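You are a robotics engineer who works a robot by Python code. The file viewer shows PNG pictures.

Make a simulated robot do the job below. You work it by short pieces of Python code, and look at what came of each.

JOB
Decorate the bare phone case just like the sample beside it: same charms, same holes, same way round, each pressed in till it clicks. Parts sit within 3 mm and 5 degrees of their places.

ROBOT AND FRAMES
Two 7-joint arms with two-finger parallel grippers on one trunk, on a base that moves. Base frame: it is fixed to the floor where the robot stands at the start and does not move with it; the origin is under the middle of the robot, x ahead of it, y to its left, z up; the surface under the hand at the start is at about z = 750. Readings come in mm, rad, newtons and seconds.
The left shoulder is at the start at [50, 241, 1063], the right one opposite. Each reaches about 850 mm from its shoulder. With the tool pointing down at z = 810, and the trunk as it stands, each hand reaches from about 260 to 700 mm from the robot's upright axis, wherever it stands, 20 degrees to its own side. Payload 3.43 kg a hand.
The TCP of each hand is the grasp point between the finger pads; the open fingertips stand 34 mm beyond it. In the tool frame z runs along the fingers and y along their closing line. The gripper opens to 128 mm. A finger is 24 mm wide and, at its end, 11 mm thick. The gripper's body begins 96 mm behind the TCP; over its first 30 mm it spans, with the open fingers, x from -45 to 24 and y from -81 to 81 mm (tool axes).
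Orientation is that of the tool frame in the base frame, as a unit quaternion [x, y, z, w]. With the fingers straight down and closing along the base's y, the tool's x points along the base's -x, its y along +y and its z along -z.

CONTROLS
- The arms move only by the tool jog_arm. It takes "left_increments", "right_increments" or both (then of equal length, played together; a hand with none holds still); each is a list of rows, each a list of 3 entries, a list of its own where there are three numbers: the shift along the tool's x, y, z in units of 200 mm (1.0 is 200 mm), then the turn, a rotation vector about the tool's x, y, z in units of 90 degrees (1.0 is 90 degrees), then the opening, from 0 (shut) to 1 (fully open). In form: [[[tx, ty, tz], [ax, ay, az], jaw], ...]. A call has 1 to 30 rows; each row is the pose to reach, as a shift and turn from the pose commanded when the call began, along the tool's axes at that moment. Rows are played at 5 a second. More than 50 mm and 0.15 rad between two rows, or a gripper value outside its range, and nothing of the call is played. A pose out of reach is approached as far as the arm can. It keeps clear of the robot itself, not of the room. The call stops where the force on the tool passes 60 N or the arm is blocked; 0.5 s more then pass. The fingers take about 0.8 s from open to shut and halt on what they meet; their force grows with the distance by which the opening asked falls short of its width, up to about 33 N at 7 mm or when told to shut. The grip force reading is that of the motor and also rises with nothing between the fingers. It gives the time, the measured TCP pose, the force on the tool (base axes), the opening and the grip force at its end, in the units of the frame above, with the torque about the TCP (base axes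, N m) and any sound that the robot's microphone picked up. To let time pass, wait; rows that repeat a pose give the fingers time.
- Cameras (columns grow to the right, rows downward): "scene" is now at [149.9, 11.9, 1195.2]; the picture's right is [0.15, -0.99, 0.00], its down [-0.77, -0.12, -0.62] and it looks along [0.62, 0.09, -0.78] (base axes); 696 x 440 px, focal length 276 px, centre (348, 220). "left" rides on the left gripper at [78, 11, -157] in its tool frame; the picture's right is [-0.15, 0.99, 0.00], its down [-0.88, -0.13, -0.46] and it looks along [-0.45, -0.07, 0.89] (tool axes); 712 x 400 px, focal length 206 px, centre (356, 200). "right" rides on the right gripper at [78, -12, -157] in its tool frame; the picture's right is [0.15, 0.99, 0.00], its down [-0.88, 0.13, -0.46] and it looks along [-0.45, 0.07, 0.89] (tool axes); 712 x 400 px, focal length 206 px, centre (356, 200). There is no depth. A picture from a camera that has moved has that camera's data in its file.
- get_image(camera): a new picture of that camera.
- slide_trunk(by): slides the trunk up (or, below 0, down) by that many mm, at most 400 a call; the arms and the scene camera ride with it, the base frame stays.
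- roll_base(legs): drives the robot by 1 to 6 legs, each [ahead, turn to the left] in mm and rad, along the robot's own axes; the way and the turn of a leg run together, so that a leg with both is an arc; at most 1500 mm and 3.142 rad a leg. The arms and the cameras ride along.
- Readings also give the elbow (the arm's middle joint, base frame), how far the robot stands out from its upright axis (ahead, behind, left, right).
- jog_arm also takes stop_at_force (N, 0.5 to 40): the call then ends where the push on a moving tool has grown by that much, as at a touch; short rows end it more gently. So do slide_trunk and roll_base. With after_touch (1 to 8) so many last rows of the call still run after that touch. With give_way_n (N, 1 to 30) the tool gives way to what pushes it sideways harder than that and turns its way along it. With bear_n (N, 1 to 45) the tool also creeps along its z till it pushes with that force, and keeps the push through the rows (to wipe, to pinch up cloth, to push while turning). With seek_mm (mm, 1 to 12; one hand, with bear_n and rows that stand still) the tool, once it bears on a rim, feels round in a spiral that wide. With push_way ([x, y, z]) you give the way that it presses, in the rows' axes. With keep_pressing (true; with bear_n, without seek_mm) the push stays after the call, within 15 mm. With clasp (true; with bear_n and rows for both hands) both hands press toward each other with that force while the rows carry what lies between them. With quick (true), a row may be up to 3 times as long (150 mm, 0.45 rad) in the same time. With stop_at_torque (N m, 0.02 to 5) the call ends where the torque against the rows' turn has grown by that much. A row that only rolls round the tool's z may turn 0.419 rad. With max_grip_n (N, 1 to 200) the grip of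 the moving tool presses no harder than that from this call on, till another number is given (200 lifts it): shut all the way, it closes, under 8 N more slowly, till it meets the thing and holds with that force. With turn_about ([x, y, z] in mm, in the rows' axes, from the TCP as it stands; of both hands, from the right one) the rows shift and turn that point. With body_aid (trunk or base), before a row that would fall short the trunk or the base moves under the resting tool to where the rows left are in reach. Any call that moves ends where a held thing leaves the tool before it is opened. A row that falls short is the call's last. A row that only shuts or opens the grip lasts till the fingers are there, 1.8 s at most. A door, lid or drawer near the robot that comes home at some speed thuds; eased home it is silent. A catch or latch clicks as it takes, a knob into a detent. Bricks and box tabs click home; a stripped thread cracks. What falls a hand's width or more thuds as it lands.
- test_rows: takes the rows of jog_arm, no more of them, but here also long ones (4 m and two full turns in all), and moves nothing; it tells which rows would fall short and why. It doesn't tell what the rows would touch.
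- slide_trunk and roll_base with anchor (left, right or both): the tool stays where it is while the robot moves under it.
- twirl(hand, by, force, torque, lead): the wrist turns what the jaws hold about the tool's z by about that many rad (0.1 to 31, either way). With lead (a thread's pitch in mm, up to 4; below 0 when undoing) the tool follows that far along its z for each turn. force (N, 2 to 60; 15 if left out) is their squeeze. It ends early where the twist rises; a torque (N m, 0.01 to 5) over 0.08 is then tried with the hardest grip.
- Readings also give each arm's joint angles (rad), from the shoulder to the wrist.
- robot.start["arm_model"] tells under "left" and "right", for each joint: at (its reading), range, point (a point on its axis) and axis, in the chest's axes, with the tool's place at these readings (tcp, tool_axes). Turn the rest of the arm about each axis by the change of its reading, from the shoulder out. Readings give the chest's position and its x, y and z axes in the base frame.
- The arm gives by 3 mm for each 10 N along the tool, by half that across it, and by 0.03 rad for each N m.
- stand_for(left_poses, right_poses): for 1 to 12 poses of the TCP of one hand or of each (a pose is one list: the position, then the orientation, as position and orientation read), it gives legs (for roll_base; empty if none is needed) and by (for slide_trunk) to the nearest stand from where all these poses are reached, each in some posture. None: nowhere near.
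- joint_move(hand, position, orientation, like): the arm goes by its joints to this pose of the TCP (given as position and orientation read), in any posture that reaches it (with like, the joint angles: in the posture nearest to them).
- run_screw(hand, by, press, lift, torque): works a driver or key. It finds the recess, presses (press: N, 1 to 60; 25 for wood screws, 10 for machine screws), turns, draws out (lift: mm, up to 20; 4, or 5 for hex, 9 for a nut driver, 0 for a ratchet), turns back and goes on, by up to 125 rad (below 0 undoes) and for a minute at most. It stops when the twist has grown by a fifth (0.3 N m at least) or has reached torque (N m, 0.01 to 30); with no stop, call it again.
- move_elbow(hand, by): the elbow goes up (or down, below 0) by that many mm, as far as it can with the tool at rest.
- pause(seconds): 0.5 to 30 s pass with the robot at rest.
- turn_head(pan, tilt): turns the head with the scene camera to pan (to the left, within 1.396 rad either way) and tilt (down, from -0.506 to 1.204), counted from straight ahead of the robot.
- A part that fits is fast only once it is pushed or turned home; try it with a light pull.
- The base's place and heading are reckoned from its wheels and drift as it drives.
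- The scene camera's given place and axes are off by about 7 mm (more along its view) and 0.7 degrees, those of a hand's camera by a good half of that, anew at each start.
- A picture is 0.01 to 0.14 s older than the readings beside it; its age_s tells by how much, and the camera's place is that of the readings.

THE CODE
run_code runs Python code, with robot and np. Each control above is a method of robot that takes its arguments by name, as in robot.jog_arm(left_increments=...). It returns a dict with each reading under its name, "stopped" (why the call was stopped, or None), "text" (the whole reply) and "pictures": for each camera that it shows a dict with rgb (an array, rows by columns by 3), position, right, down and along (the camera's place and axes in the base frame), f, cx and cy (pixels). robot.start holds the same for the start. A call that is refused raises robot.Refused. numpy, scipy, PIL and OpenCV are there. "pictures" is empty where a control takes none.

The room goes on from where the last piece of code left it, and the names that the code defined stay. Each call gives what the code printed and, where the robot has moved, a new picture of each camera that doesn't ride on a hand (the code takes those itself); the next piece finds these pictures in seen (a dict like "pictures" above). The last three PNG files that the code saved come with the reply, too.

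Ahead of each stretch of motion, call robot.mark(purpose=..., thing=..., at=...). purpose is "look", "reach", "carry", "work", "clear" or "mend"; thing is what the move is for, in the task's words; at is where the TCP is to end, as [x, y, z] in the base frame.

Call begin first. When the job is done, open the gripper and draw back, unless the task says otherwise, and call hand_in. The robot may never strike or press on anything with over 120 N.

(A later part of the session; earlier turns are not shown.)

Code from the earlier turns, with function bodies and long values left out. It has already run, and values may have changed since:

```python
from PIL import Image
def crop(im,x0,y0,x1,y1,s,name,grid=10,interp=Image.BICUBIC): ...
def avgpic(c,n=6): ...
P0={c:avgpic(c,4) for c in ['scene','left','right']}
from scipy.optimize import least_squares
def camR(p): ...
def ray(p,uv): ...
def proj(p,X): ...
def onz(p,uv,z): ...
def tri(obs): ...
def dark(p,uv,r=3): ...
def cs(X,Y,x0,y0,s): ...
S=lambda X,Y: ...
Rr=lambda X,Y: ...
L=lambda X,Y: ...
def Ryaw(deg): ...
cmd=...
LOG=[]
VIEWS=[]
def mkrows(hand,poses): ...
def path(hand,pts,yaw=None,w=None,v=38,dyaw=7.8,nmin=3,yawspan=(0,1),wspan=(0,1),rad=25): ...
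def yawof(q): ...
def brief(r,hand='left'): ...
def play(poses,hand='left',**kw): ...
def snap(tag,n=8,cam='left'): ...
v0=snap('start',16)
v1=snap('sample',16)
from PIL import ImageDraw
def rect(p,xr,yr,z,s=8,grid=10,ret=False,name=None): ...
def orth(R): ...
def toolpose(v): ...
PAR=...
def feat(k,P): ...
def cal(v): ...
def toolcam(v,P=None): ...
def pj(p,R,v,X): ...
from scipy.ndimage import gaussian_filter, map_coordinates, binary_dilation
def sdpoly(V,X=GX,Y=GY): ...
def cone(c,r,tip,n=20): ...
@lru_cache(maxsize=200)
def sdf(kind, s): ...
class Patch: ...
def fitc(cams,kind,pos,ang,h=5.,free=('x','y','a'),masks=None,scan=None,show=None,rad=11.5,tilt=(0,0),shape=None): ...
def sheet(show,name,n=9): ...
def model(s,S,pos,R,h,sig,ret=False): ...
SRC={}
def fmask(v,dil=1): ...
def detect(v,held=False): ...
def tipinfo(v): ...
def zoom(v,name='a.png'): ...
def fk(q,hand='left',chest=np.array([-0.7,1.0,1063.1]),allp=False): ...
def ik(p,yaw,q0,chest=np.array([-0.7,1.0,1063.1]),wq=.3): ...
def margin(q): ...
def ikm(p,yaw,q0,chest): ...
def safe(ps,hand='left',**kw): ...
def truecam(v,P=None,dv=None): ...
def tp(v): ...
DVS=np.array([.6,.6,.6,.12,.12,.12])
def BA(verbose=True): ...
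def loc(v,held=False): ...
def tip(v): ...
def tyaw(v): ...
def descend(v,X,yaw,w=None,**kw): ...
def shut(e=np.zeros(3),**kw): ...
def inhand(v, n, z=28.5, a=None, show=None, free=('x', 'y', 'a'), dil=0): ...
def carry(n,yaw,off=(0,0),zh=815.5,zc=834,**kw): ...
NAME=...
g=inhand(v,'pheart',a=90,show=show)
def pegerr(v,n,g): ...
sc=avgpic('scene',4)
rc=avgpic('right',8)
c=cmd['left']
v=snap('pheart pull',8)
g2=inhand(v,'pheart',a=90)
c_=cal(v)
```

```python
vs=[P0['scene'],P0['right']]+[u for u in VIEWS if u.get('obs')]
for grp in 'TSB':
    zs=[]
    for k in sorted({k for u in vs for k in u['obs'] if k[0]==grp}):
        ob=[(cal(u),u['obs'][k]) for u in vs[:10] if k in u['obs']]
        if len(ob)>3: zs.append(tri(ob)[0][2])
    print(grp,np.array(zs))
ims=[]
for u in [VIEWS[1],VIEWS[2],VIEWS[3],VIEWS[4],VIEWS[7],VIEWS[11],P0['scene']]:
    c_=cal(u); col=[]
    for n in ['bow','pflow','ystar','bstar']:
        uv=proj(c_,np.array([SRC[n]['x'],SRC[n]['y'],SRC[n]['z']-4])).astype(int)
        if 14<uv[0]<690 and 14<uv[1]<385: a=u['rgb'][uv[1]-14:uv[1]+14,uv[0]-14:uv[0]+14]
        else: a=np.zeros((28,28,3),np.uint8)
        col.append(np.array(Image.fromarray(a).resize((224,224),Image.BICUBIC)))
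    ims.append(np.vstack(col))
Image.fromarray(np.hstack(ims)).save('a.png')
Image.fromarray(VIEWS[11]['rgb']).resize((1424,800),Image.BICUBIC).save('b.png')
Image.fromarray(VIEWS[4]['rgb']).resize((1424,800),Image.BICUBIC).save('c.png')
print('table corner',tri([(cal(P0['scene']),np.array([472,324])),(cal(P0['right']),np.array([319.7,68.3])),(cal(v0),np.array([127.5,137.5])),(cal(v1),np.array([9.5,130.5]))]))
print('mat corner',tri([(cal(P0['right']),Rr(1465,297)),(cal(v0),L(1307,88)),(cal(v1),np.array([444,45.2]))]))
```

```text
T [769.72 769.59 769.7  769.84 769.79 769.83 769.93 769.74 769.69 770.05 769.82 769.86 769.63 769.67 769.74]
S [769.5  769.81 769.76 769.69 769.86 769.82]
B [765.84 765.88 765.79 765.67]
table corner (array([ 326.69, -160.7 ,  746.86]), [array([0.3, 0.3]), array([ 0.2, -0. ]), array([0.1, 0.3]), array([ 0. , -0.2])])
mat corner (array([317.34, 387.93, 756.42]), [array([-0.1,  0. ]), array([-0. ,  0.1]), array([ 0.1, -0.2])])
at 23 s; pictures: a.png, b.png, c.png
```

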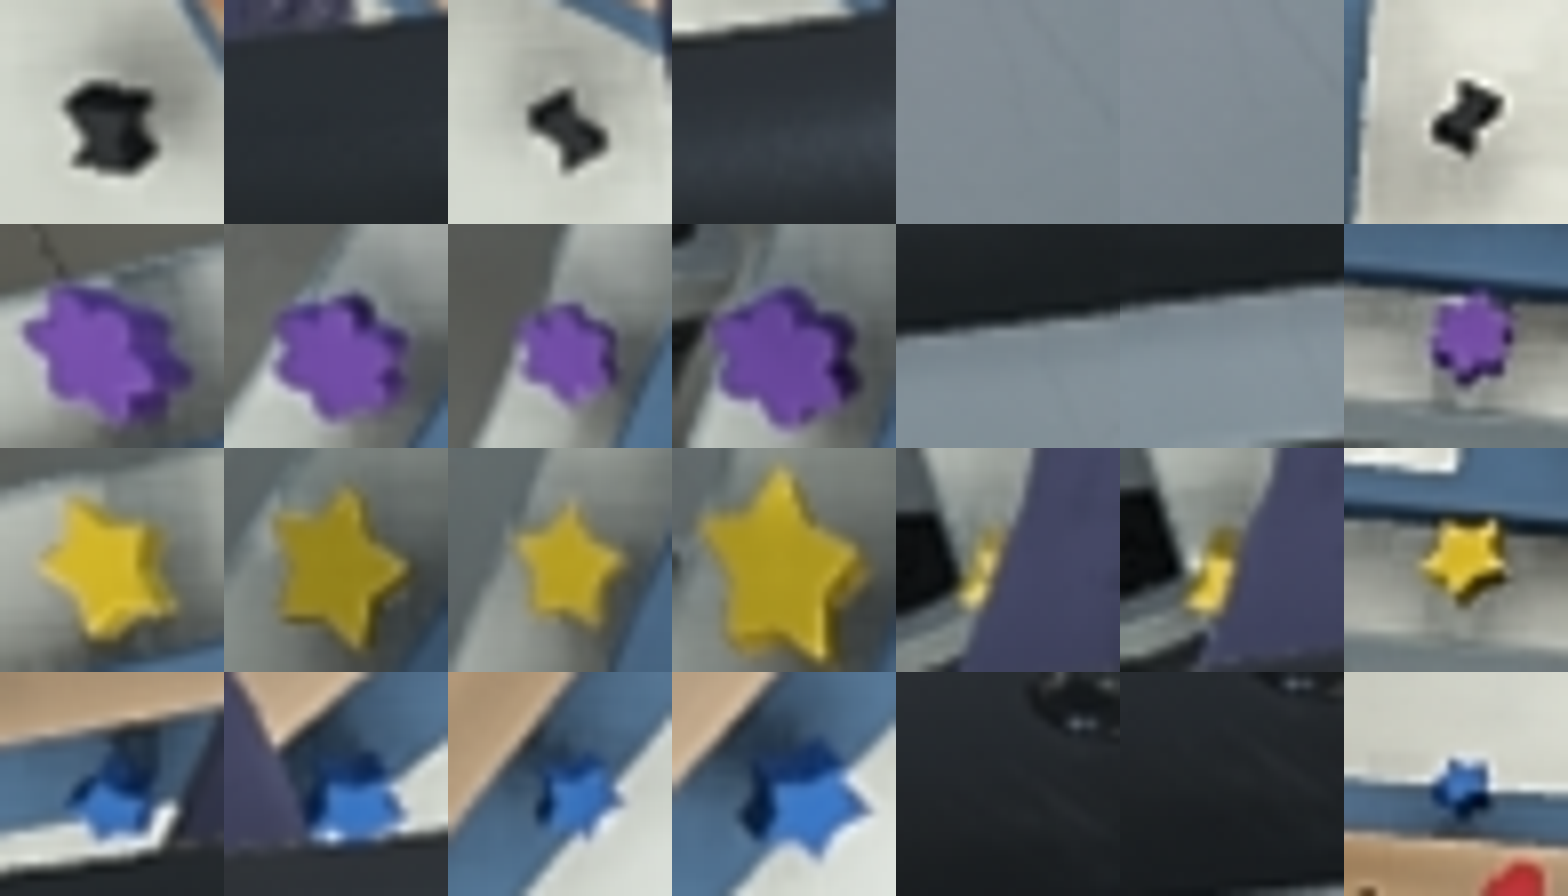

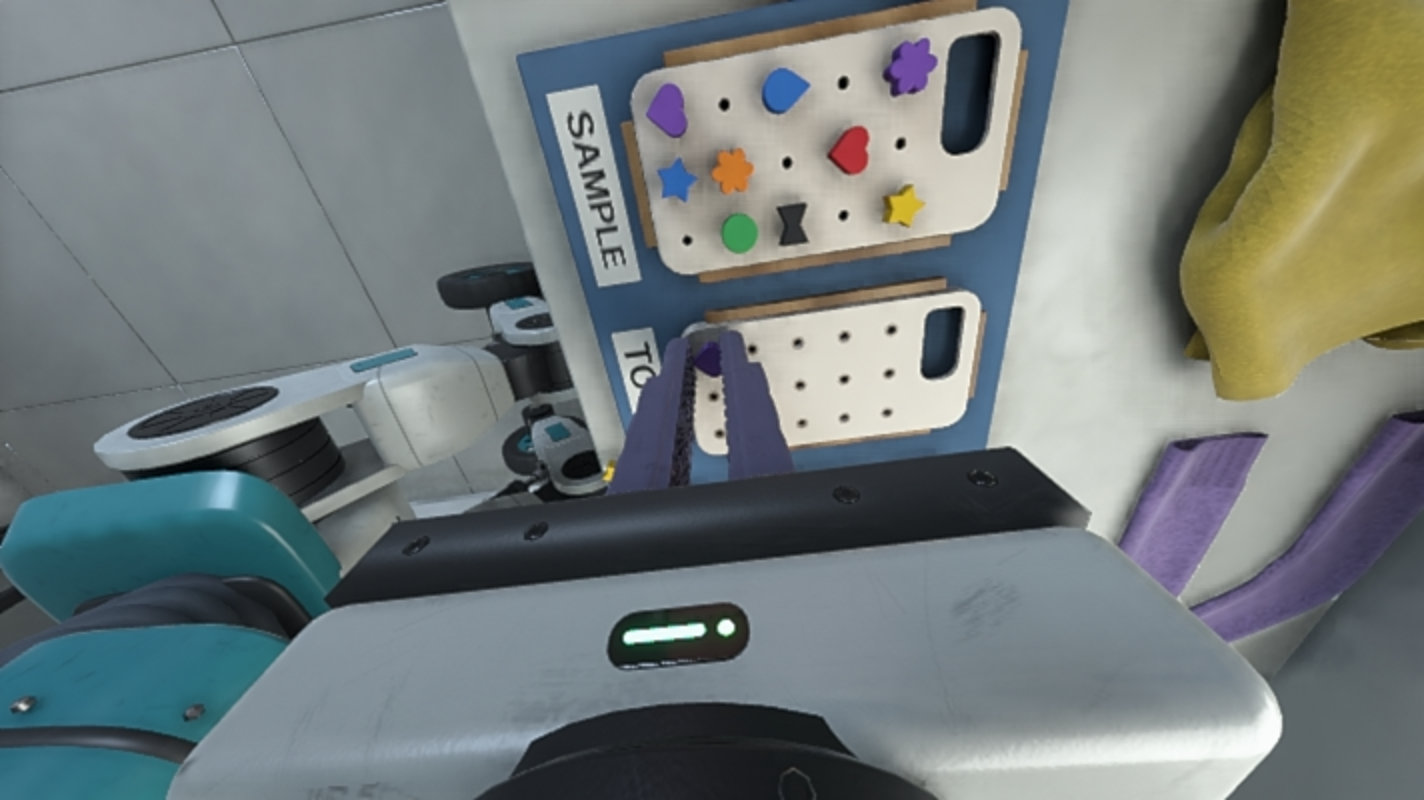

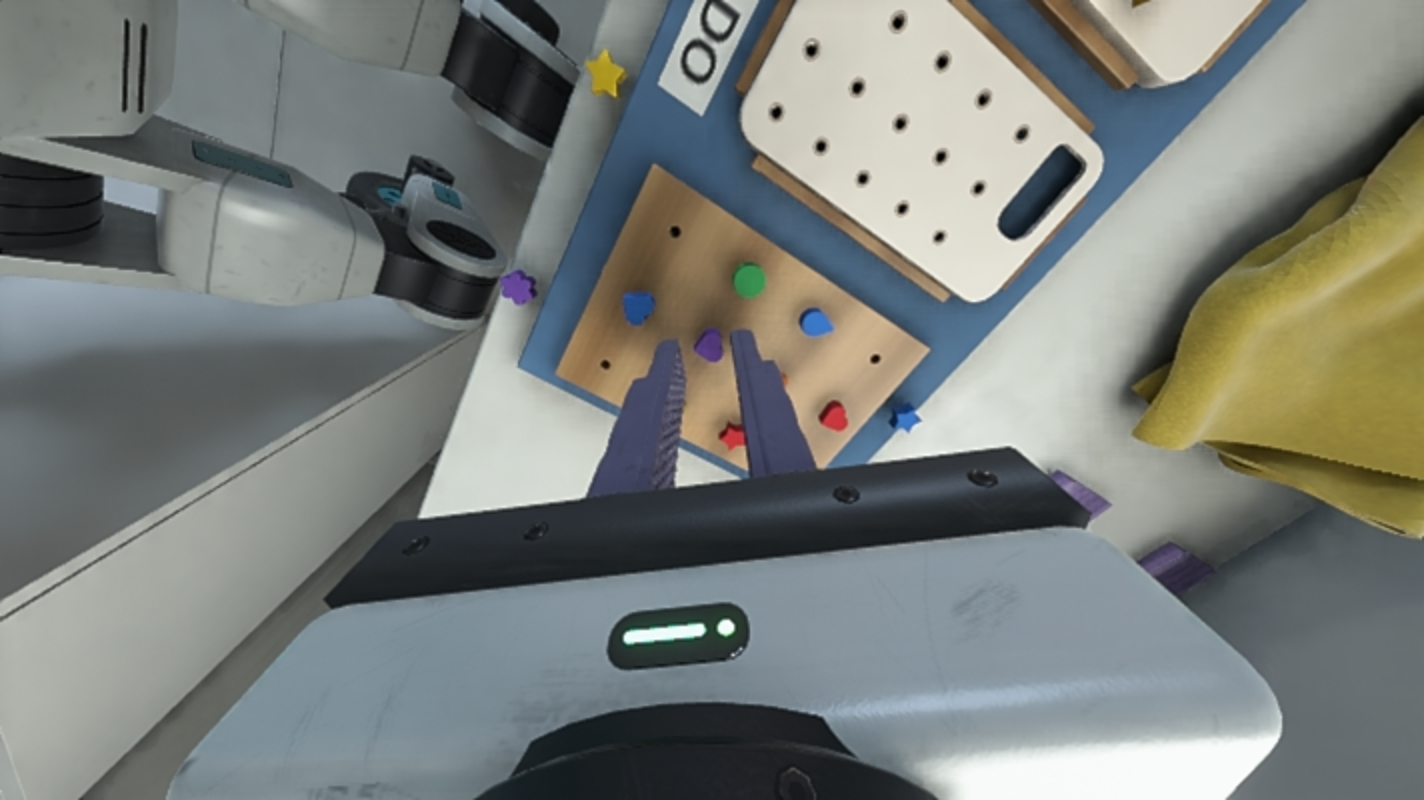

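```python
def shifts(a,b,ks):
    for k in ks:
        u=dark(a,proj(cal(a),feat(k,PAR)),3); w=dark(b,u,3); print(k,w-u,'rigid pred',proj(cal(b),feat(k,PAR))-proj(cal(a),feat(k,PAR)))
def reg(a,b,x0,y0,x1,y1):
    A=a['f32'].mean(2); B=b['f32'].mean(2); yy,xx=np.mgrid[y0:y1,x0:x1]
    def f(p): return (map_coordinates(B,[yy+p[1],xx+p[0]],order=3)*p[2]+p[3]-A[y0:y1,x0:x1]).ravel()
    return least_squares(f,[0,0,1,0],diff_step=None).x[:2]
for i,j in [(8,9),(9,10),(10,11)]:
    print(i,j); shifts(VIEWS[i],VIEWS[j],['T41','T20','T21','T22','T00','T02','S42','S12'])
    print('charm',reg(VIEWS[i],VIEWS[j],349,180,358,190),'rail',reg(VIEWS[i],VIEWS[j],348,151,362,158),'label',reg(VIEWS[i],VIEWS[j],303,160,326,180),'case corner',reg(VIEWS[i],VIEWS[j],347,218,361,231))
```

```text
8 9
T41 [-0.19  0.21] rigid pred [-0.05  0.09]
T20 [-0.07  0.03] rigid pred [0.01 0.03]
T21 [-0.06  0.17] rigid pred [0.01 0.06]
T22 [-0.05  0.12] rigid pred [0.02 0.09]
T00 [0.03 0.04] rigid pred [0.08 0.01]
T02 [0.08 0.05] rigid pred [0.07 0.06]
S42 [-0.14 -0.04] rigid pred [-0.1  -0.04]
S12 [ 0.06 -0.14] rigid pred [ 0.04 -0.09]
charm [-0.04 -0.01] rail [0.24 0.25] label [-0.13  0.16] case corner [-0.03  0.19]
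9 10
T41 [-0.03  0.02] rigid pred [-0.    0.02]
T20 [ 0.04 -0.01] rigid pred [-0.02  0.02]
T21 [-0.01  0.01] rigid pred [-0.02 -0.  ]
T22 [-0.01 -0.01] rigid pred [-0.02 -0.02]
T00 [-0.04 -0.1 ] rigid pred [-0.05 -0.  ]
T02 [-0.09  0.01] rigid pred [-0.06 -0.05]
S42 [ 0. -0.] rigid pred [-0.01  0.06]
S12 [0.   0.11] rigid pred [-0.02  0.04]
charm [-0.06 -0.01] rail [-0.02 -0.  ] label [-0.02  0.03] case corner [0. 0.]
10 11
T41 [-0.35 -0.74] rigid pred [-0.45 -0.49]
T20 [-0.79 -0.64] rigid pred [-0.85 -0.3 ]
T21 [-0.74 -0.52] rigid pred [-0.8  -0.45]
T22 [-0.79 -0.77] rigid pred [-0.75 -0.57]
T00 [-1.18 -0.07] rigid pred [-1.24 -0.26]
T02 [-1.06 -0.51] rigid pred [-1.06 -0.53]
S42 [-0.65  0.15] rigid pred [-0.47  0.2 ]
S12 [-1.51  0.33] rigid pred [-1.26  0.27]
charm [0.12 0.05] rail [-1.46 -0.34] label [-0.19 -0.46] case corner [-0.38 -0.86]
at 23 s; pictures: none, as the robot has not moved
```

```python
def chk(tag,n,g,nn=6):
    v=snap(tag,nn); loc(v,True); v['skip']=True; tipinfo(v); e,ea=pegerr(v,n,g); return v,e,ea
robot.mark(purpose='work',thing=NAME['pheart'],at=[382.7,257.2,806.3])
c=cmd['left']
r=play([([382.4,257.2,z],c['yaw'],0) for z in (811,814,816)])
v,e,ea=chk('pheart clear','pheart',g)
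c=cmd['left']; xy=c['p'][:2]-.5*e[:2]
r=play([([*xy,z],c['yaw'],0) for z in (814,812,811,810,809,808.3,807.8,807.8,807.8)],stop_at_force=3)
v,e,ea=chk('pheart in','pheart',g)
```

```text
t 24.1 pos [382.9 256.8 816.3] ypr [-86.6    0.08   0.08] F [0.6, -0.4, 0.6] T [0.0, -0.01, 0.0] w 14.1 gf 32.8 stopped None
   >> left joints allow a turn about the tool's z of: [2.443, -3.491]
   cmd {'p': array([382.4, 257.2, 816. ]), 'yaw': -86.64999999999999, 'w': 0.0}
view 12 pheart clear [389.8 335.6 972.5] [-0.04 -0.45 -0.89]
loc 14 rms 0.07 [ 0.04 -0.53  1.31 -0.04  0.07  0.05]
tool [382.67 256.78 817.4 ] tip [382.53 257.18 783.4 ] ypr [-86.64   0.12   0.05] cmd [382.4 257.2 816. ] -86.64999999999999 read [382.9 256.8 816.3]
peg err [-0.26  0.06] to seat 11.120504383974321 ang err -0.3117558185006999
t 25.9 pos [382.5 257.2 809.9] ypr [-86.6    0.08   0.08] F [-0.5, 0.7, -1.0] T [0.02, 0.03, -0.01] w 14.1 gf 32.7 stopped stopped in row 6 (left hand): the force on the tool changed by as much as was asked; the commanded pose now lies on the row's line, as far along as the tool got
   >> left joints allow a turn about the tool's z of: [2.443, -3.491] | stopped in row 6 (left hand): the force on the tool changed by as much as was asked; the commanded pose now lies on the row's line, as far along as the tool got
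   cmd {'p': array([382.53, 257.17, 807.8 ]), 'yaw': -86.64999999999999, 'w': 0.0}
view 13 pheart in [389.7 334.7 964.9] [-0.04 -0.45 -0.89]
loc 13 rms 0.05 [ 0.97 -0.06  1.71  0.09 -0.07 -0.01]
tool [383.3  256.26 810.25] tip [383.17 256.73 776.25] ypr [-86.61   0.1    0.15] cmd [382.53 257.17 807.8 ] -86.64999999999999 read [382.5 257.2 809.9]
peg err [ 0.39 -0.39] to seat 3.9723754714767665 ang err -0.2786827732448671
at 26 s; pictures: scene
```

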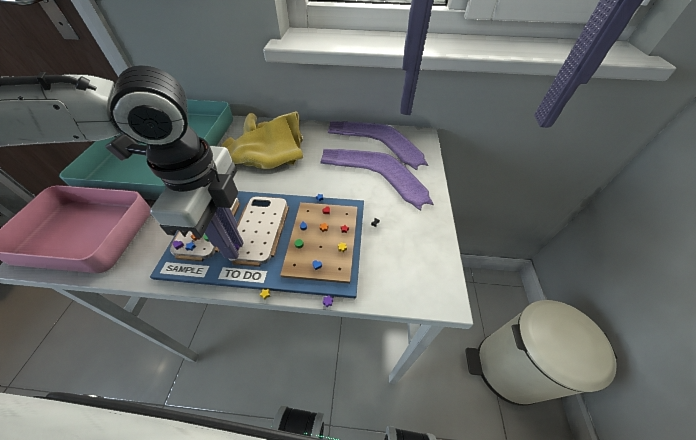

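```python
cmd['left']['p'][2]=809.8; c=cmd['left']; xy=c['p'][:2]+[-.3,.3]
r=play([([*xy,z],c['yaw'],0) for z in (809.2,808.4,807.6,807.6,807.6)])
v,e,ea=chk('pheart in2','pheart',g)
```

```text
t 27.0 pos [382.9 256.6 807.3] ypr [-86.6    0.08   0.08] F [-0.1, -0.6, 0.2] T [-0.01, 0.01, -0.01] w 14.1 gf 32.9 stopped None
   >> left joints allow a turn about the tool's z of: [2.443, -3.491]
   cmd {'p': array([382.23, 257.47, 807.6 ]), 'yaw': -86.64999999999999, 'w': 0.0}
view 14 pheart in2 [389.9 335.8 965.4] [-0.04 -0.45 -0.89]
loc 13 rms 0.09 [ 0.26 -0.07 -0.31  0.03  0.1  -0.01]
tool [383.09 257.26 808.75] tip [382.95 257.67 774.75] ypr [-86.67   0.12   0.06] cmd [382.23 257.47 807.6 ] -86.64999999999999 read [382.9 256.6 807.3]
peg err [0.17 0.55] to seat 2.477114752197508 ang err -0.34203847887405914
at 27 s; pictures: scene
```

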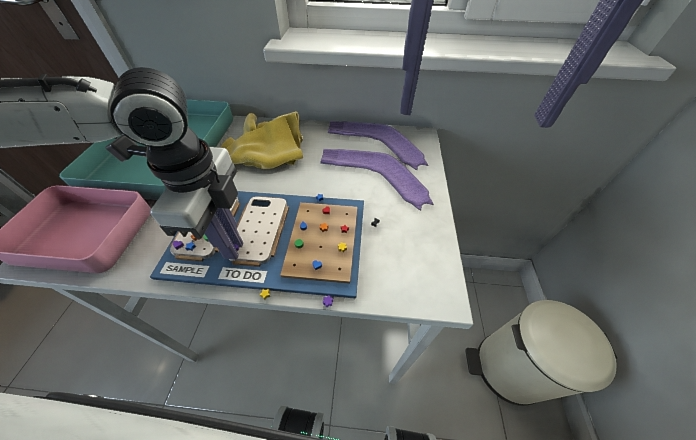

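```python
c=cmd['left']; xy=np.array([382.0,257.3])
r=play([([*xy,z],c['yaw'],0) for z in (806.3,804.5,802,799,796,793,791,791,791)],stop_at_force=40); print(r['text'][:400])
v,e,ea=chk('pheart press3','pheart',g); print(inhand(v,'pheart',a=90)); zoom(v)
```

```text
t 29.0 pos [381.9 257.8 805. ] ypr [-86.6   -0.08   0.08] F [-5.7, 5.6, 32.5] T [-0.01, 0.26, 0.02] w 14.1 gf 32.9 stopped None
   >> left joints allow a turn about the tool's z of: [2.443, -3.316]
   cmd {'p': array([382. , 257.3, 791. ]), 'yaw': -86.64999999999999, 'w': 0.0}
t: 29.0
left_position: [381.9, 257.8, 805.0]
left_orientation: [0.686, 0.728, 0.001, 0.0]
left_contact_force: [-5.7, 5.6, 32.5]
left_mean force: [-5.3, 5.01, 33.2]
left_torque: [-0.01, 0.26, 0.02]
left_gripper_width: 14.1
left_gripper_force: 32.9
left_joint angles: [1.749, 1.063, -1.854, 2.114, 1.58, -1.419, -0.473]
left_elbow: [218.1, 503.3, 1087.0]
right_position: [432.8, -72.8, 1073.6]
right_or
view 15 pheart press3 [389.1 335.3 961.7] [-0.04 -0.45 -0.89]
loc 13 rms 0.05 [ 0.19 -0.23  1.19 -0.    0.03 -0.13]
tool [382.72 256.92 806.38] tip [382.68 257.38 772.38] ypr [-86.61  -0.04   0.15] cmd [382.  257.3 791. ] -86.64999999999999 read [381.9 257.8 805. ]
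peg err [-0.1   0.27] to seat 0.09840529673294895 ang err -0.2803967675332615
{'x': 0.55, 'y': -0.1, 'z': -28.5, 'a': 90.8, 'h': 7.3, 'tx': 0.0, 'ty': 0.0, 'sig': 0.0, 's0': 2.78, 's1': 3.5, 's2': 4.77, 's3': 7.43, 'rms': 3.73}
at 29 s; pictures: scene, a.png
```

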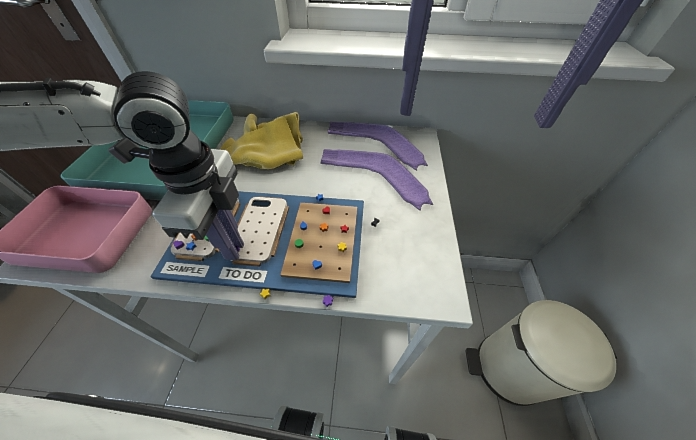

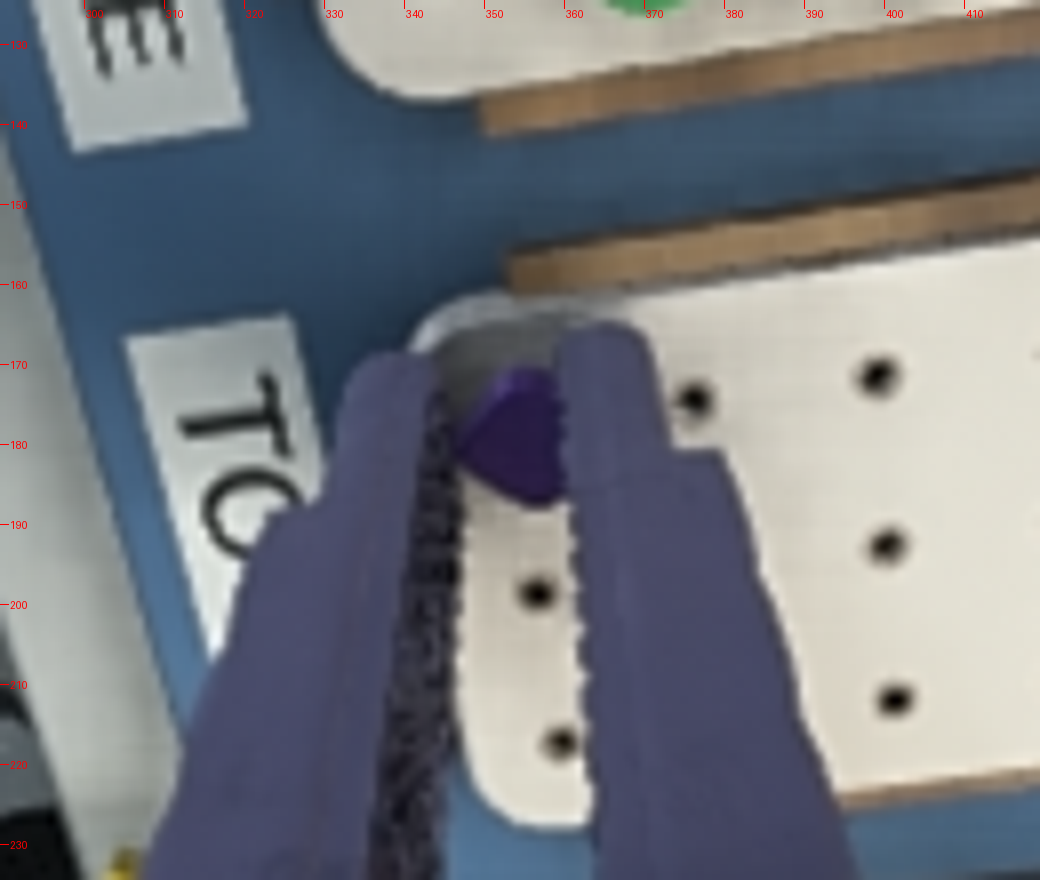

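```python
def brief(r,hand='left'):
    print('t',r['t'],'pos',np.array(r[hand+'_position']),'F',r[hand+'_contact_force'],'meanF',r.get(hand+'_mean force'),'T',r[hand+'_torque'],'w',r[hand+'_gripper_width'],'gf',r[hand+'_gripper_force'],'stopped',r['stopped'])
    known=('t:','left_pos','left_ori','left_cont','left_tor','left_grip','left_joint','left_elb','left_mean','right_pos','right_ori','right_cont','right_tor','right_grip','right_joint','right_elb','right_mean','trunk travel','robot x','stands out','chest','head pan','left joints allow','stopped in')
    ex=[l for l in r['text'].split('\n') if l.strip() and not l.startswith(known)]
    if ex: print('   >>',' | '.join(ex))
c=cmd['left']; xy=np.array([382.3,257.4])
r=play([([*xy,z],c['yaw'],0) for z in (794,798,801,803,804,804.5,804.5,804.5,804.5)])
v,e,ea=chk('pheart ease','pheart',g)
```

```text
t 30.9 pos [382.1 257.8 805.1] F [0.3, 0.6, 1.8] meanF [-0.27, -0.37, 2.48] T [0.0, 0.02, 0.01] w 14.1 gf 33.2 stopped None
   cmd {'p': array([382.3, 257.4, 804.5]), 'yaw': -86.64999999999999, 'w': 0.0}
view 16 pheart ease [389.5 335.6 961.6] [-0.04 -0.45 -0.89]
loc 13 rms 0.06 [ 0.19 -0.25  1.17  0.01  0.03 -0.13]
tool [382.84 256.97 806.38] tip [382.73 257.4  772.38] ypr [-86.59   0.08   0.08] cmd [382.3 257.4 804.5] -86.64999999999999 read [382.1 257.8 805.1]
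peg err [-0.06  0.28] to seat 0.09906126689975281 ang err -0.26070081390170685
at 31 s; pictures: scene
```

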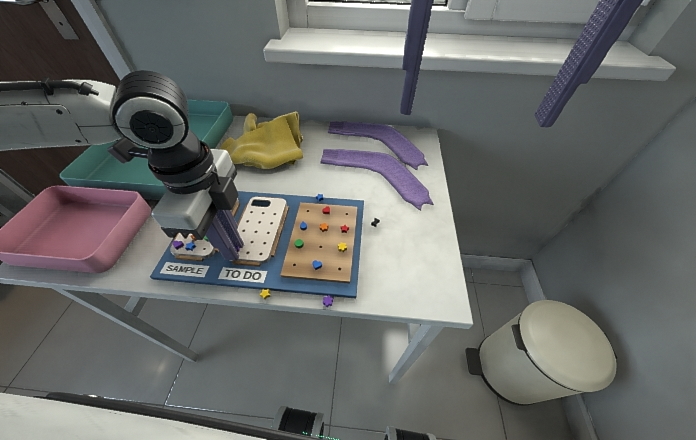

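```python
c=cmd['left']
r=play([([*xy,z],c['yaw'],0) for z in (805,805.5,805.8,805.8,805.8,805.8,805.8)])
v,e,ea=chk('pheart pull2','pheart',g)
```

```text
t 32.4 pos [383.1 256.4 806.9] F [-0.2, -0.7, 1.9] meanF [-0.06, -0.05, 1.43] T [0.01, 0.01, -0.01] w 14.1 gf 33.1 stopped None
   cmd {'p': array([382.3, 257.4, 805.8]), 'yaw': -86.64999999999999, 'w': 0.0}
view 17 pheart pull2 [389.2 336.  962.4] [-0.04 -0.45 -0.89]
loc 13 rms 0.08 [ 0.83 -0.67  0.92 -0.    0.   -0.  ]
tool [382.75 256.97 806.94] tip [382.61 257.39 772.94] ypr [-86.6    0.13   0.07] cmd [382.3 257.4 805.8] -86.64999999999999 read [383.1 256.4 806.9]
peg err [-0.18  0.26] to seat 0.6660290498157337 ang err -0.27566651759315164
at 32 s; pictures: scene
```

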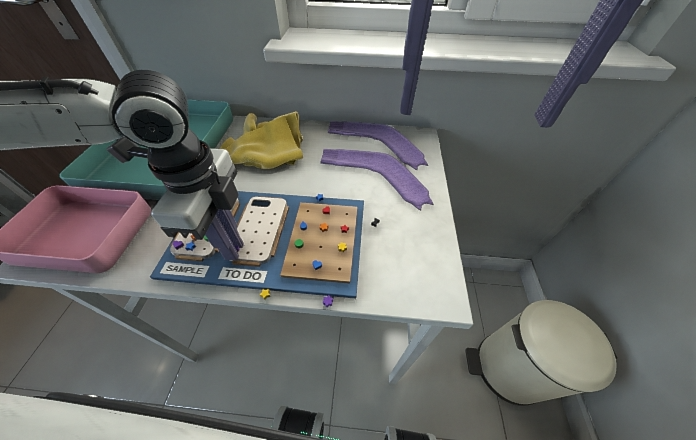

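```python
def locother(cam,ks,n=12):
    p=avgpic(cam,n); p['cam']=cam; p['dv']=np.zeros(6)
    for it in range(2):
        c_=cal(p); X=np.array([feat(k,PAR) for k in ks]); U=np.array([dark(p,u,3) for u in proj(c_,X)])
        s=least_squares(lambda d:np.r_[((pj(*truecam(p,PAR,d),p,X)-U)/.1).ravel(),d/DVS/2],p['dv'],loss='soft_l1'); p['dv']=s.x
    print(cam,p['dv'],np.sqrt((s.fun[:-6]**2).mean())*.1); return p
ks=['T41','T42','T32','T31','T22','T21','T12','T02','B30','B32','B02']
sc=locother('scene',ks); rc=locother('right',ks)
p,R=tp(v)
for pic,box,name in [(sc,(218,238,252,266),'a.png'),(rc,(497,120,531,150),'b.png')]:
    s=32; crop(pic['rgb'],*box,s,name,grid=5); im=Image.open(name); d=ImageDraw.Draw(im)
    for z,col in [(34,(0,255,0)),(37.2,(255,255,0))]:
        for sy in(-1,1):
            Q=np.array([[.38+sx*11.7,sy*(7.05+.5+t),z] for sx,t in((-1,0),(1,0),(1,10),(-1,10),(-1,0))])@R.T+p
            uv=(proj(cal(pic),Q)-box[:2]+.5)*s; d.line([tuple(u) for u in uv],fill=col)
    im.save(name)
```

```text
scene [-0.52 -0.29 -1.32  0.01 -0.15  0.04] 0.06171109977651645
right [-0.68  1.27 -2.03  0.   -0.03  0.12] 0.10111581658273919
at 32 s; pictures: a.png, b.png
```

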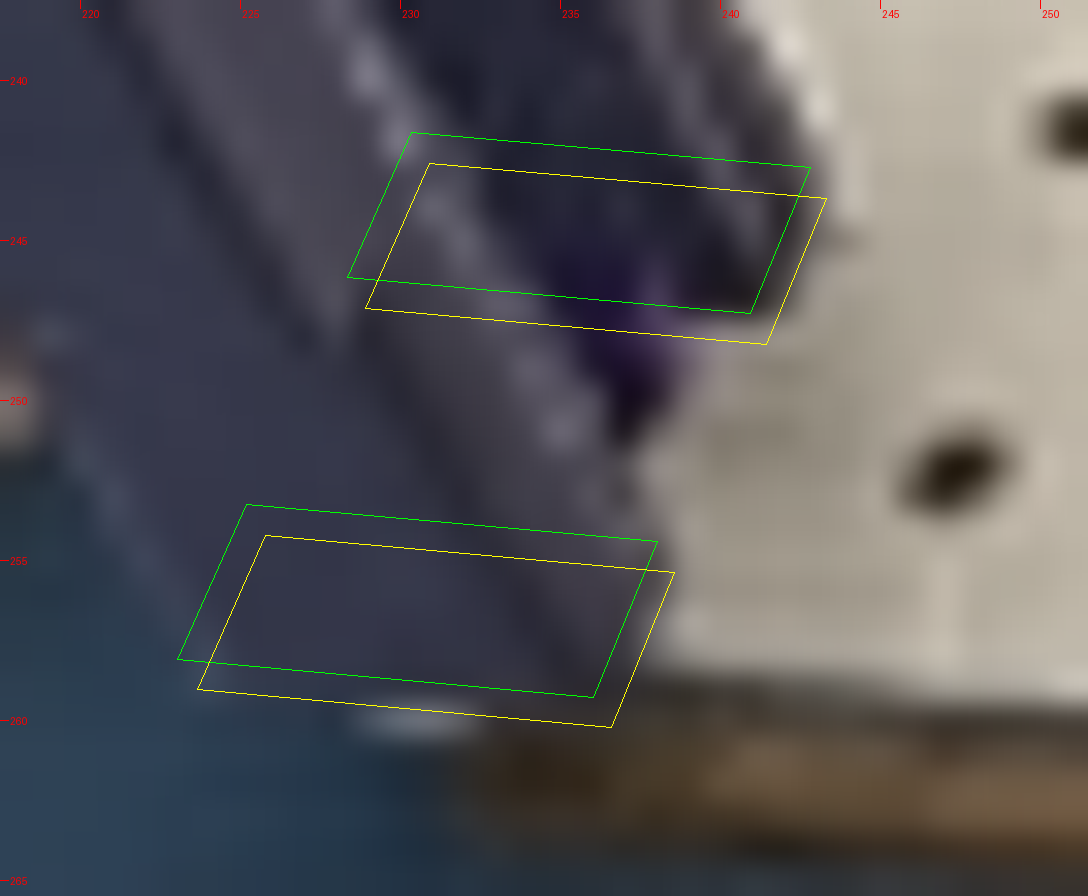

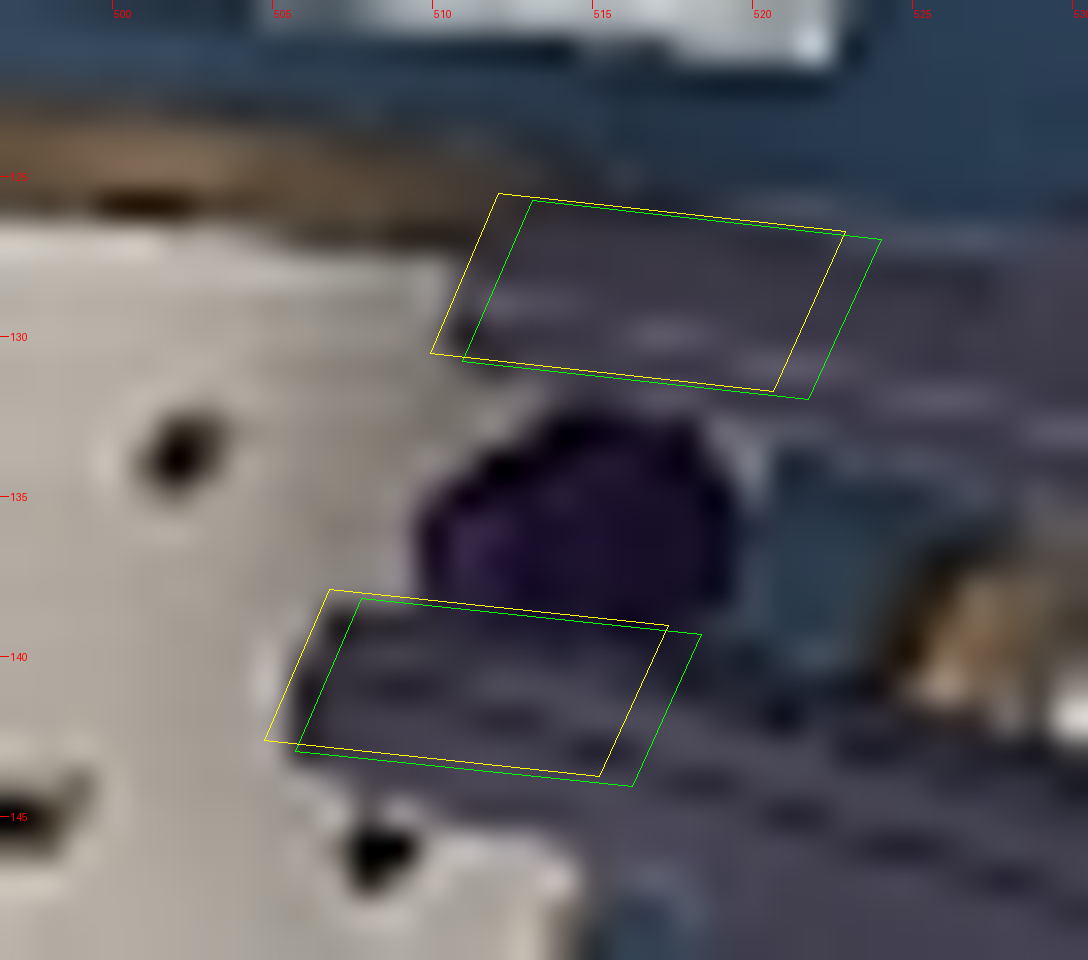

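```python
robot.mark(purpose='mend',thing=NAME['pheart'],at=[382.6,257.2,809.5])
c=cmd['left']
r=play([([*xy,806.2],c['yaw'],20),([*xy,806.2],c['yaw'],20),([*xy,806.2],c['yaw'],20),([*xy,807.8],c['yaw'],20),([*xy,809.3],c['yaw'],20)])
v=snap('pheart open',8); loc(v,True); v['skip']=True; tipinfo(v)
print(fitc([cal(v)],'heart',feat('T40',PAR)+[0,0,9],3.5,h=7.3,masks=[fmask(v,1)]))
zoom(v,'b.png')
c=cmd['left']; r=play([(c['p'],c['yaw'],0)])
v=snap('pheart regrip',8); loc(v,True); v['skip']=True; tipinfo(v)
zin=tp(v)[0][2]-778.8; g=inhand(v,'pheart',z=zin,a=90); print(g); pegerr(v,'pheart',g); zoom(v)
```

```text
t 34.2 pos [382.1 257.3 810.3] F [-0.8, 0.3, -0.4] meanF None T [0.01, 0.01, -0.01] w 20.3 gf 0.1 stopped None
   cmd {'p': array([382.3, 257.4, 809.3]), 'yaw': -86.64999999999999, 'w': 20.0}
view 18 pheart open [388.7 336.3 966.3] [-0.04 -0.45 -0.89]
loc 15 rms 0.08 [ 0.87 -0.99  0.96 -0.01  0.16  0.01]
tool [382.67 256.88 810.9 ] tip [382.51 257.27 776.9 ] ypr [-86.57   0.17   0.03] cmd [382.3 257.4 809.3] -86.64999999999999 read [382.1 257.3 810.3]
{'x': 382.77, 'y': 256.5, 'z': 778.78, 'a': 5.38, 'h': 7.3, 'tx': 0.0, 'ty': 0.0, 'sig': 0.0, 's0': 2.78, 's1': 3.5, 's2': 4.77, 's3': 7.43, 'rms': 4.64}
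t 35.0 pos [382.1 257.4 810.4] F [0.3, -0.2, 0.4] meanF [-0.03, 0.12, 0.02] T [0.0, 0.05, -0.01] w 14.5 gf 33.4 stopped None
   cmd {'p': array([382.3, 257.4, 809.3]), 'yaw': -86.64999999999999, 'w': 0.0}
view 19 pheart regrip [388.7 336.3 966.3] [-0.04 -0.45 -0.89]
loc 13 rms 0.08 [ 0.78 -0.96  0.81 -0.    0.03 -0.01]
tool [382.57 256.91 810.75] tip [382.49 257.31 776.75] ypr [-86.59   0.03   0.04] cmd [382.3 257.4 809.3] -86.64999999999999 read [382.1 257.4 810.4]
{'x': 0.19, 'y': 0.1, 'z': -31.95, 'a': 89.29, 'h': 7.3, 'tx': 0.0, 'ty': 0.0, 'sig': 0.0, 's0': 2.78, 's1': 3.5, 's2': 4.77, 's3': 7.43, 'rms': 4.23}
peg err [-0.2   0.54] to seat 1.024414818725404 ang err -0.8331187382886753
at 35 s; pictures: scene, b.png, a.png
```

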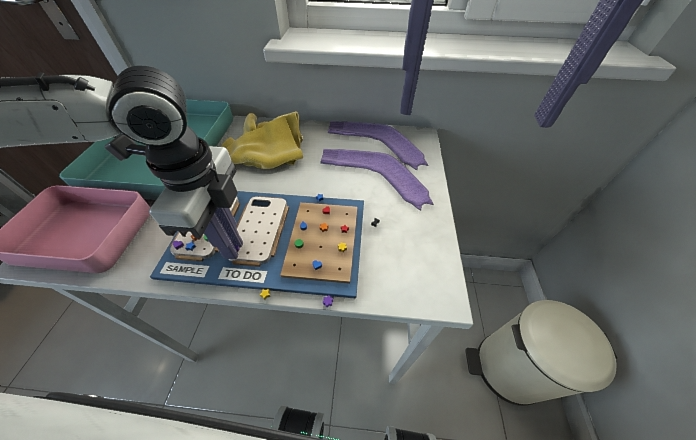

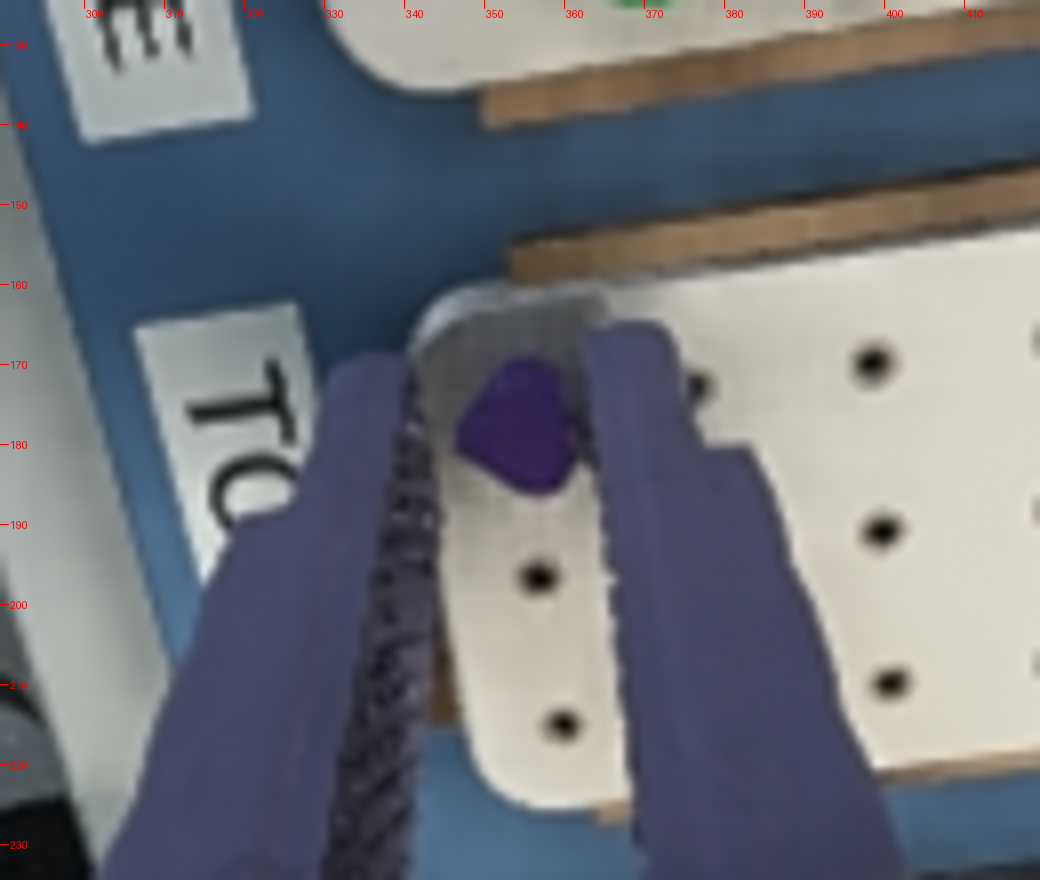

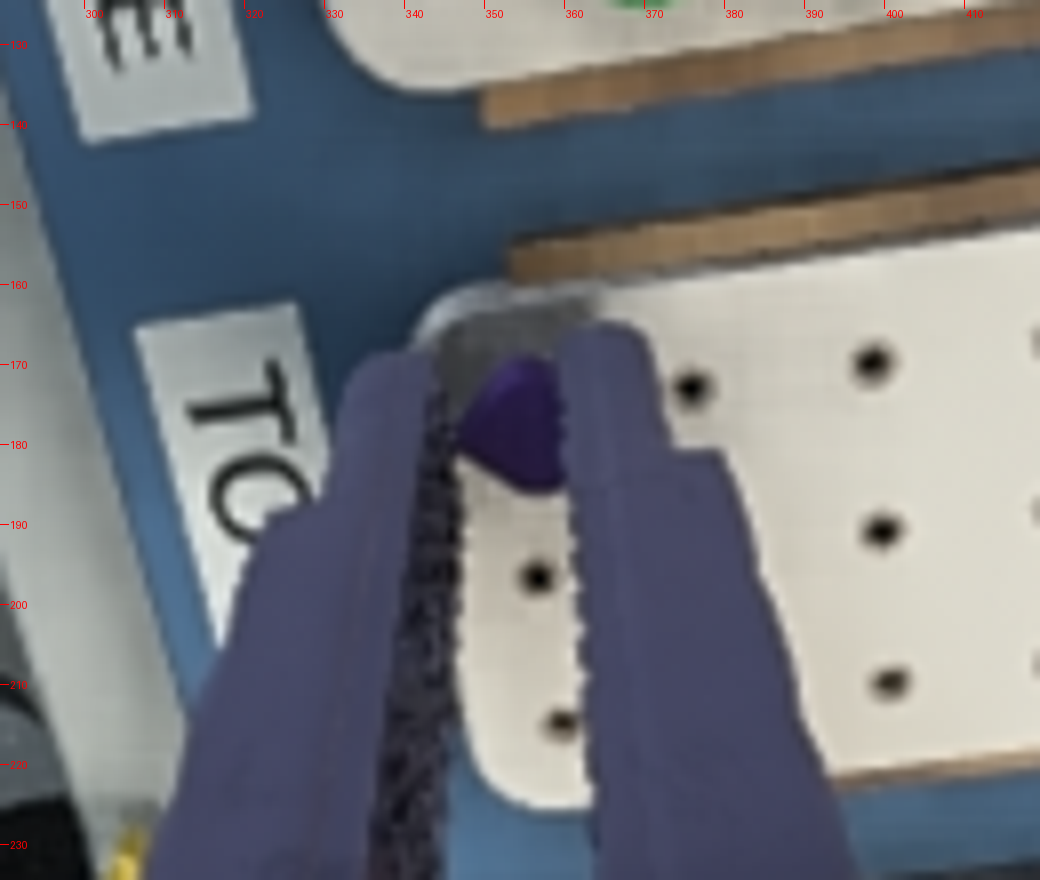

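```python
robot.mark(purpose='work',thing=NAME['pheart'],at=[382.6,257.2,808])
c=cmd['left']
r=play([([382.2,257.3,z],c['yaw'],0) for z in (808.3,807,805.5,804,802.5,801,800,800,800)],stop_at_force=30); print(r['text'][:400])
v,e,ea=chk('pheart press4','pheart',g); print(inhand(v,'pheart',z=zin,a=90)); zoom(v)
```

```text
t 37.0 pos [380.5 256.5 808.1] F [-4.1, 0.6, 18.4] meanF [-4.83, 2.96, 19.64] T [0.09, 0.14, 0.01] w 14.5 gf 33.2 stopped None
   >> heard: snap
   cmd {'p': array([382.2, 257.3, 800. ]), 'yaw': -86.64999999999999, 'w': 0.0}
t: 37.0
left_position: [380.5, 256.5, 808.1]
left_orientation: [0.686, 0.728, 0.0, -0.001]
left_contact_force: [-4.1, 0.6, 18.4]
left_mean force: [-4.83, 2.96, 19.64]
left_torque: [0.09, 0.14, 0.01]
left_gripper_width: 14.5
left_gripper_force: 33.2
left_joint angles: [1.749, 1.063, -1.84, 2.114, 1.588, -1.433, -0.473]
left_elbow: [216.6, 504.2, 1089.1]
right_position: [434.6, -71.8, 1074.4]
right_
view 20 pheart press4 [390.  335.8 965.6] [-0.04 -0.45 -0.89]
loc 13 rms 0.08 [ 0.38 -1.12  0.5  -0.09  0.08 -0.01]
tool [383.12 256.64 809.57] tip [382.93 257.07 775.57] ypr [-86.6    0.21   0.09] cmd [382.2 257.3 800. ] -86.64999999999999 read [380.5 256.5 808.1]
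peg err [0.21 0.31] to seat -0.15946624937225806 ang err -0.8390573572555411
{'x': 0.27, 'y': 0.02, 'z': -31.95, 'a': 90.87, 'h': 7.3, 'tx': 0.0, 'ty': 0.0, 'sig': 0.0, 's0': 2.78, 's1': 3.5, 's2': 4.77, 's3': 7.43, 'rms': 3.93}
at 37 s; pictures: scene, a.png
```

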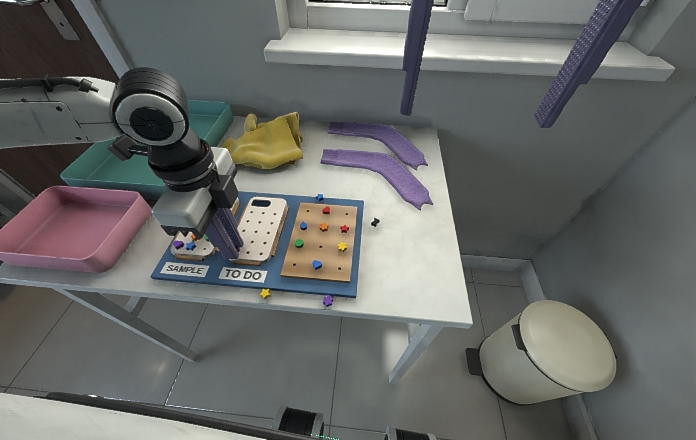

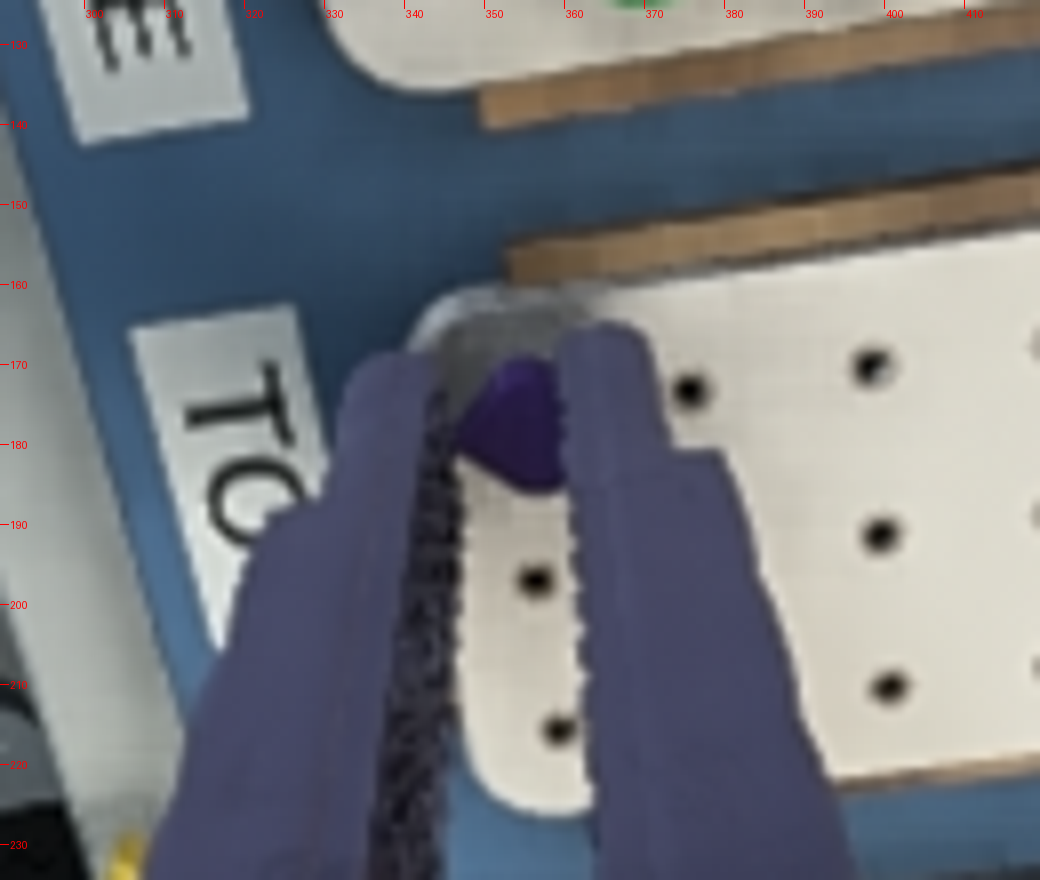

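```python
c=cmd['left']
r=play([([382.4,257.3,z],c['yaw'],0) for z in (803,806,808,809,809.6,809.6,809.6,809.6)])
v,e,ea=chk('pheart pull3','pheart',g); shifts(VIEWS[-2],VIEWS[-1],['T41','T21','T00','S42'])
```

```text
t 38.7 pos [382.5 256.8 810.7] F [-0.9, -0.8, -0.5] meanF [-0.59, -0.54, -0.34] T [-0.02, 0.04, -0.02] w 14.5 gf 33.5 stopped None
   cmd {'p': array([382.4, 257.3, 809.6]), 'yaw': -86.64999999999999, 'w': 0.0}
view 21 pheart pull3 [391.3 334.5 965.1] [-0.04 -0.45 -0.89]
loc 13 rms 0.16 [-1.04  0.74  1.43  0.31  0.03 -0.19]
tool [383.13 256.74 810.22] tip [382.99 257.31 776.22] ypr [-86.75   0.13   0.33] cmd [382.4 257.3 809.6] -86.64999999999999 read [382.5 256.8 810.7]
peg err [0.29 0.59] to seat 0.4910440538577632 ang err -0.9972131901039916
T41 [-0.01 -0.04] rigid pred [ 0.01 -0.01]
T21 [ 0.06 -0.18] rigid pred [-0.13 -0.13]
T00 [-0.26 -0.23] rigid pred [-0.4  -0.22]
S42 [-0.43  0.01] rigid pred [-0.17  0.25]
at 39 s; pictures: scene
```

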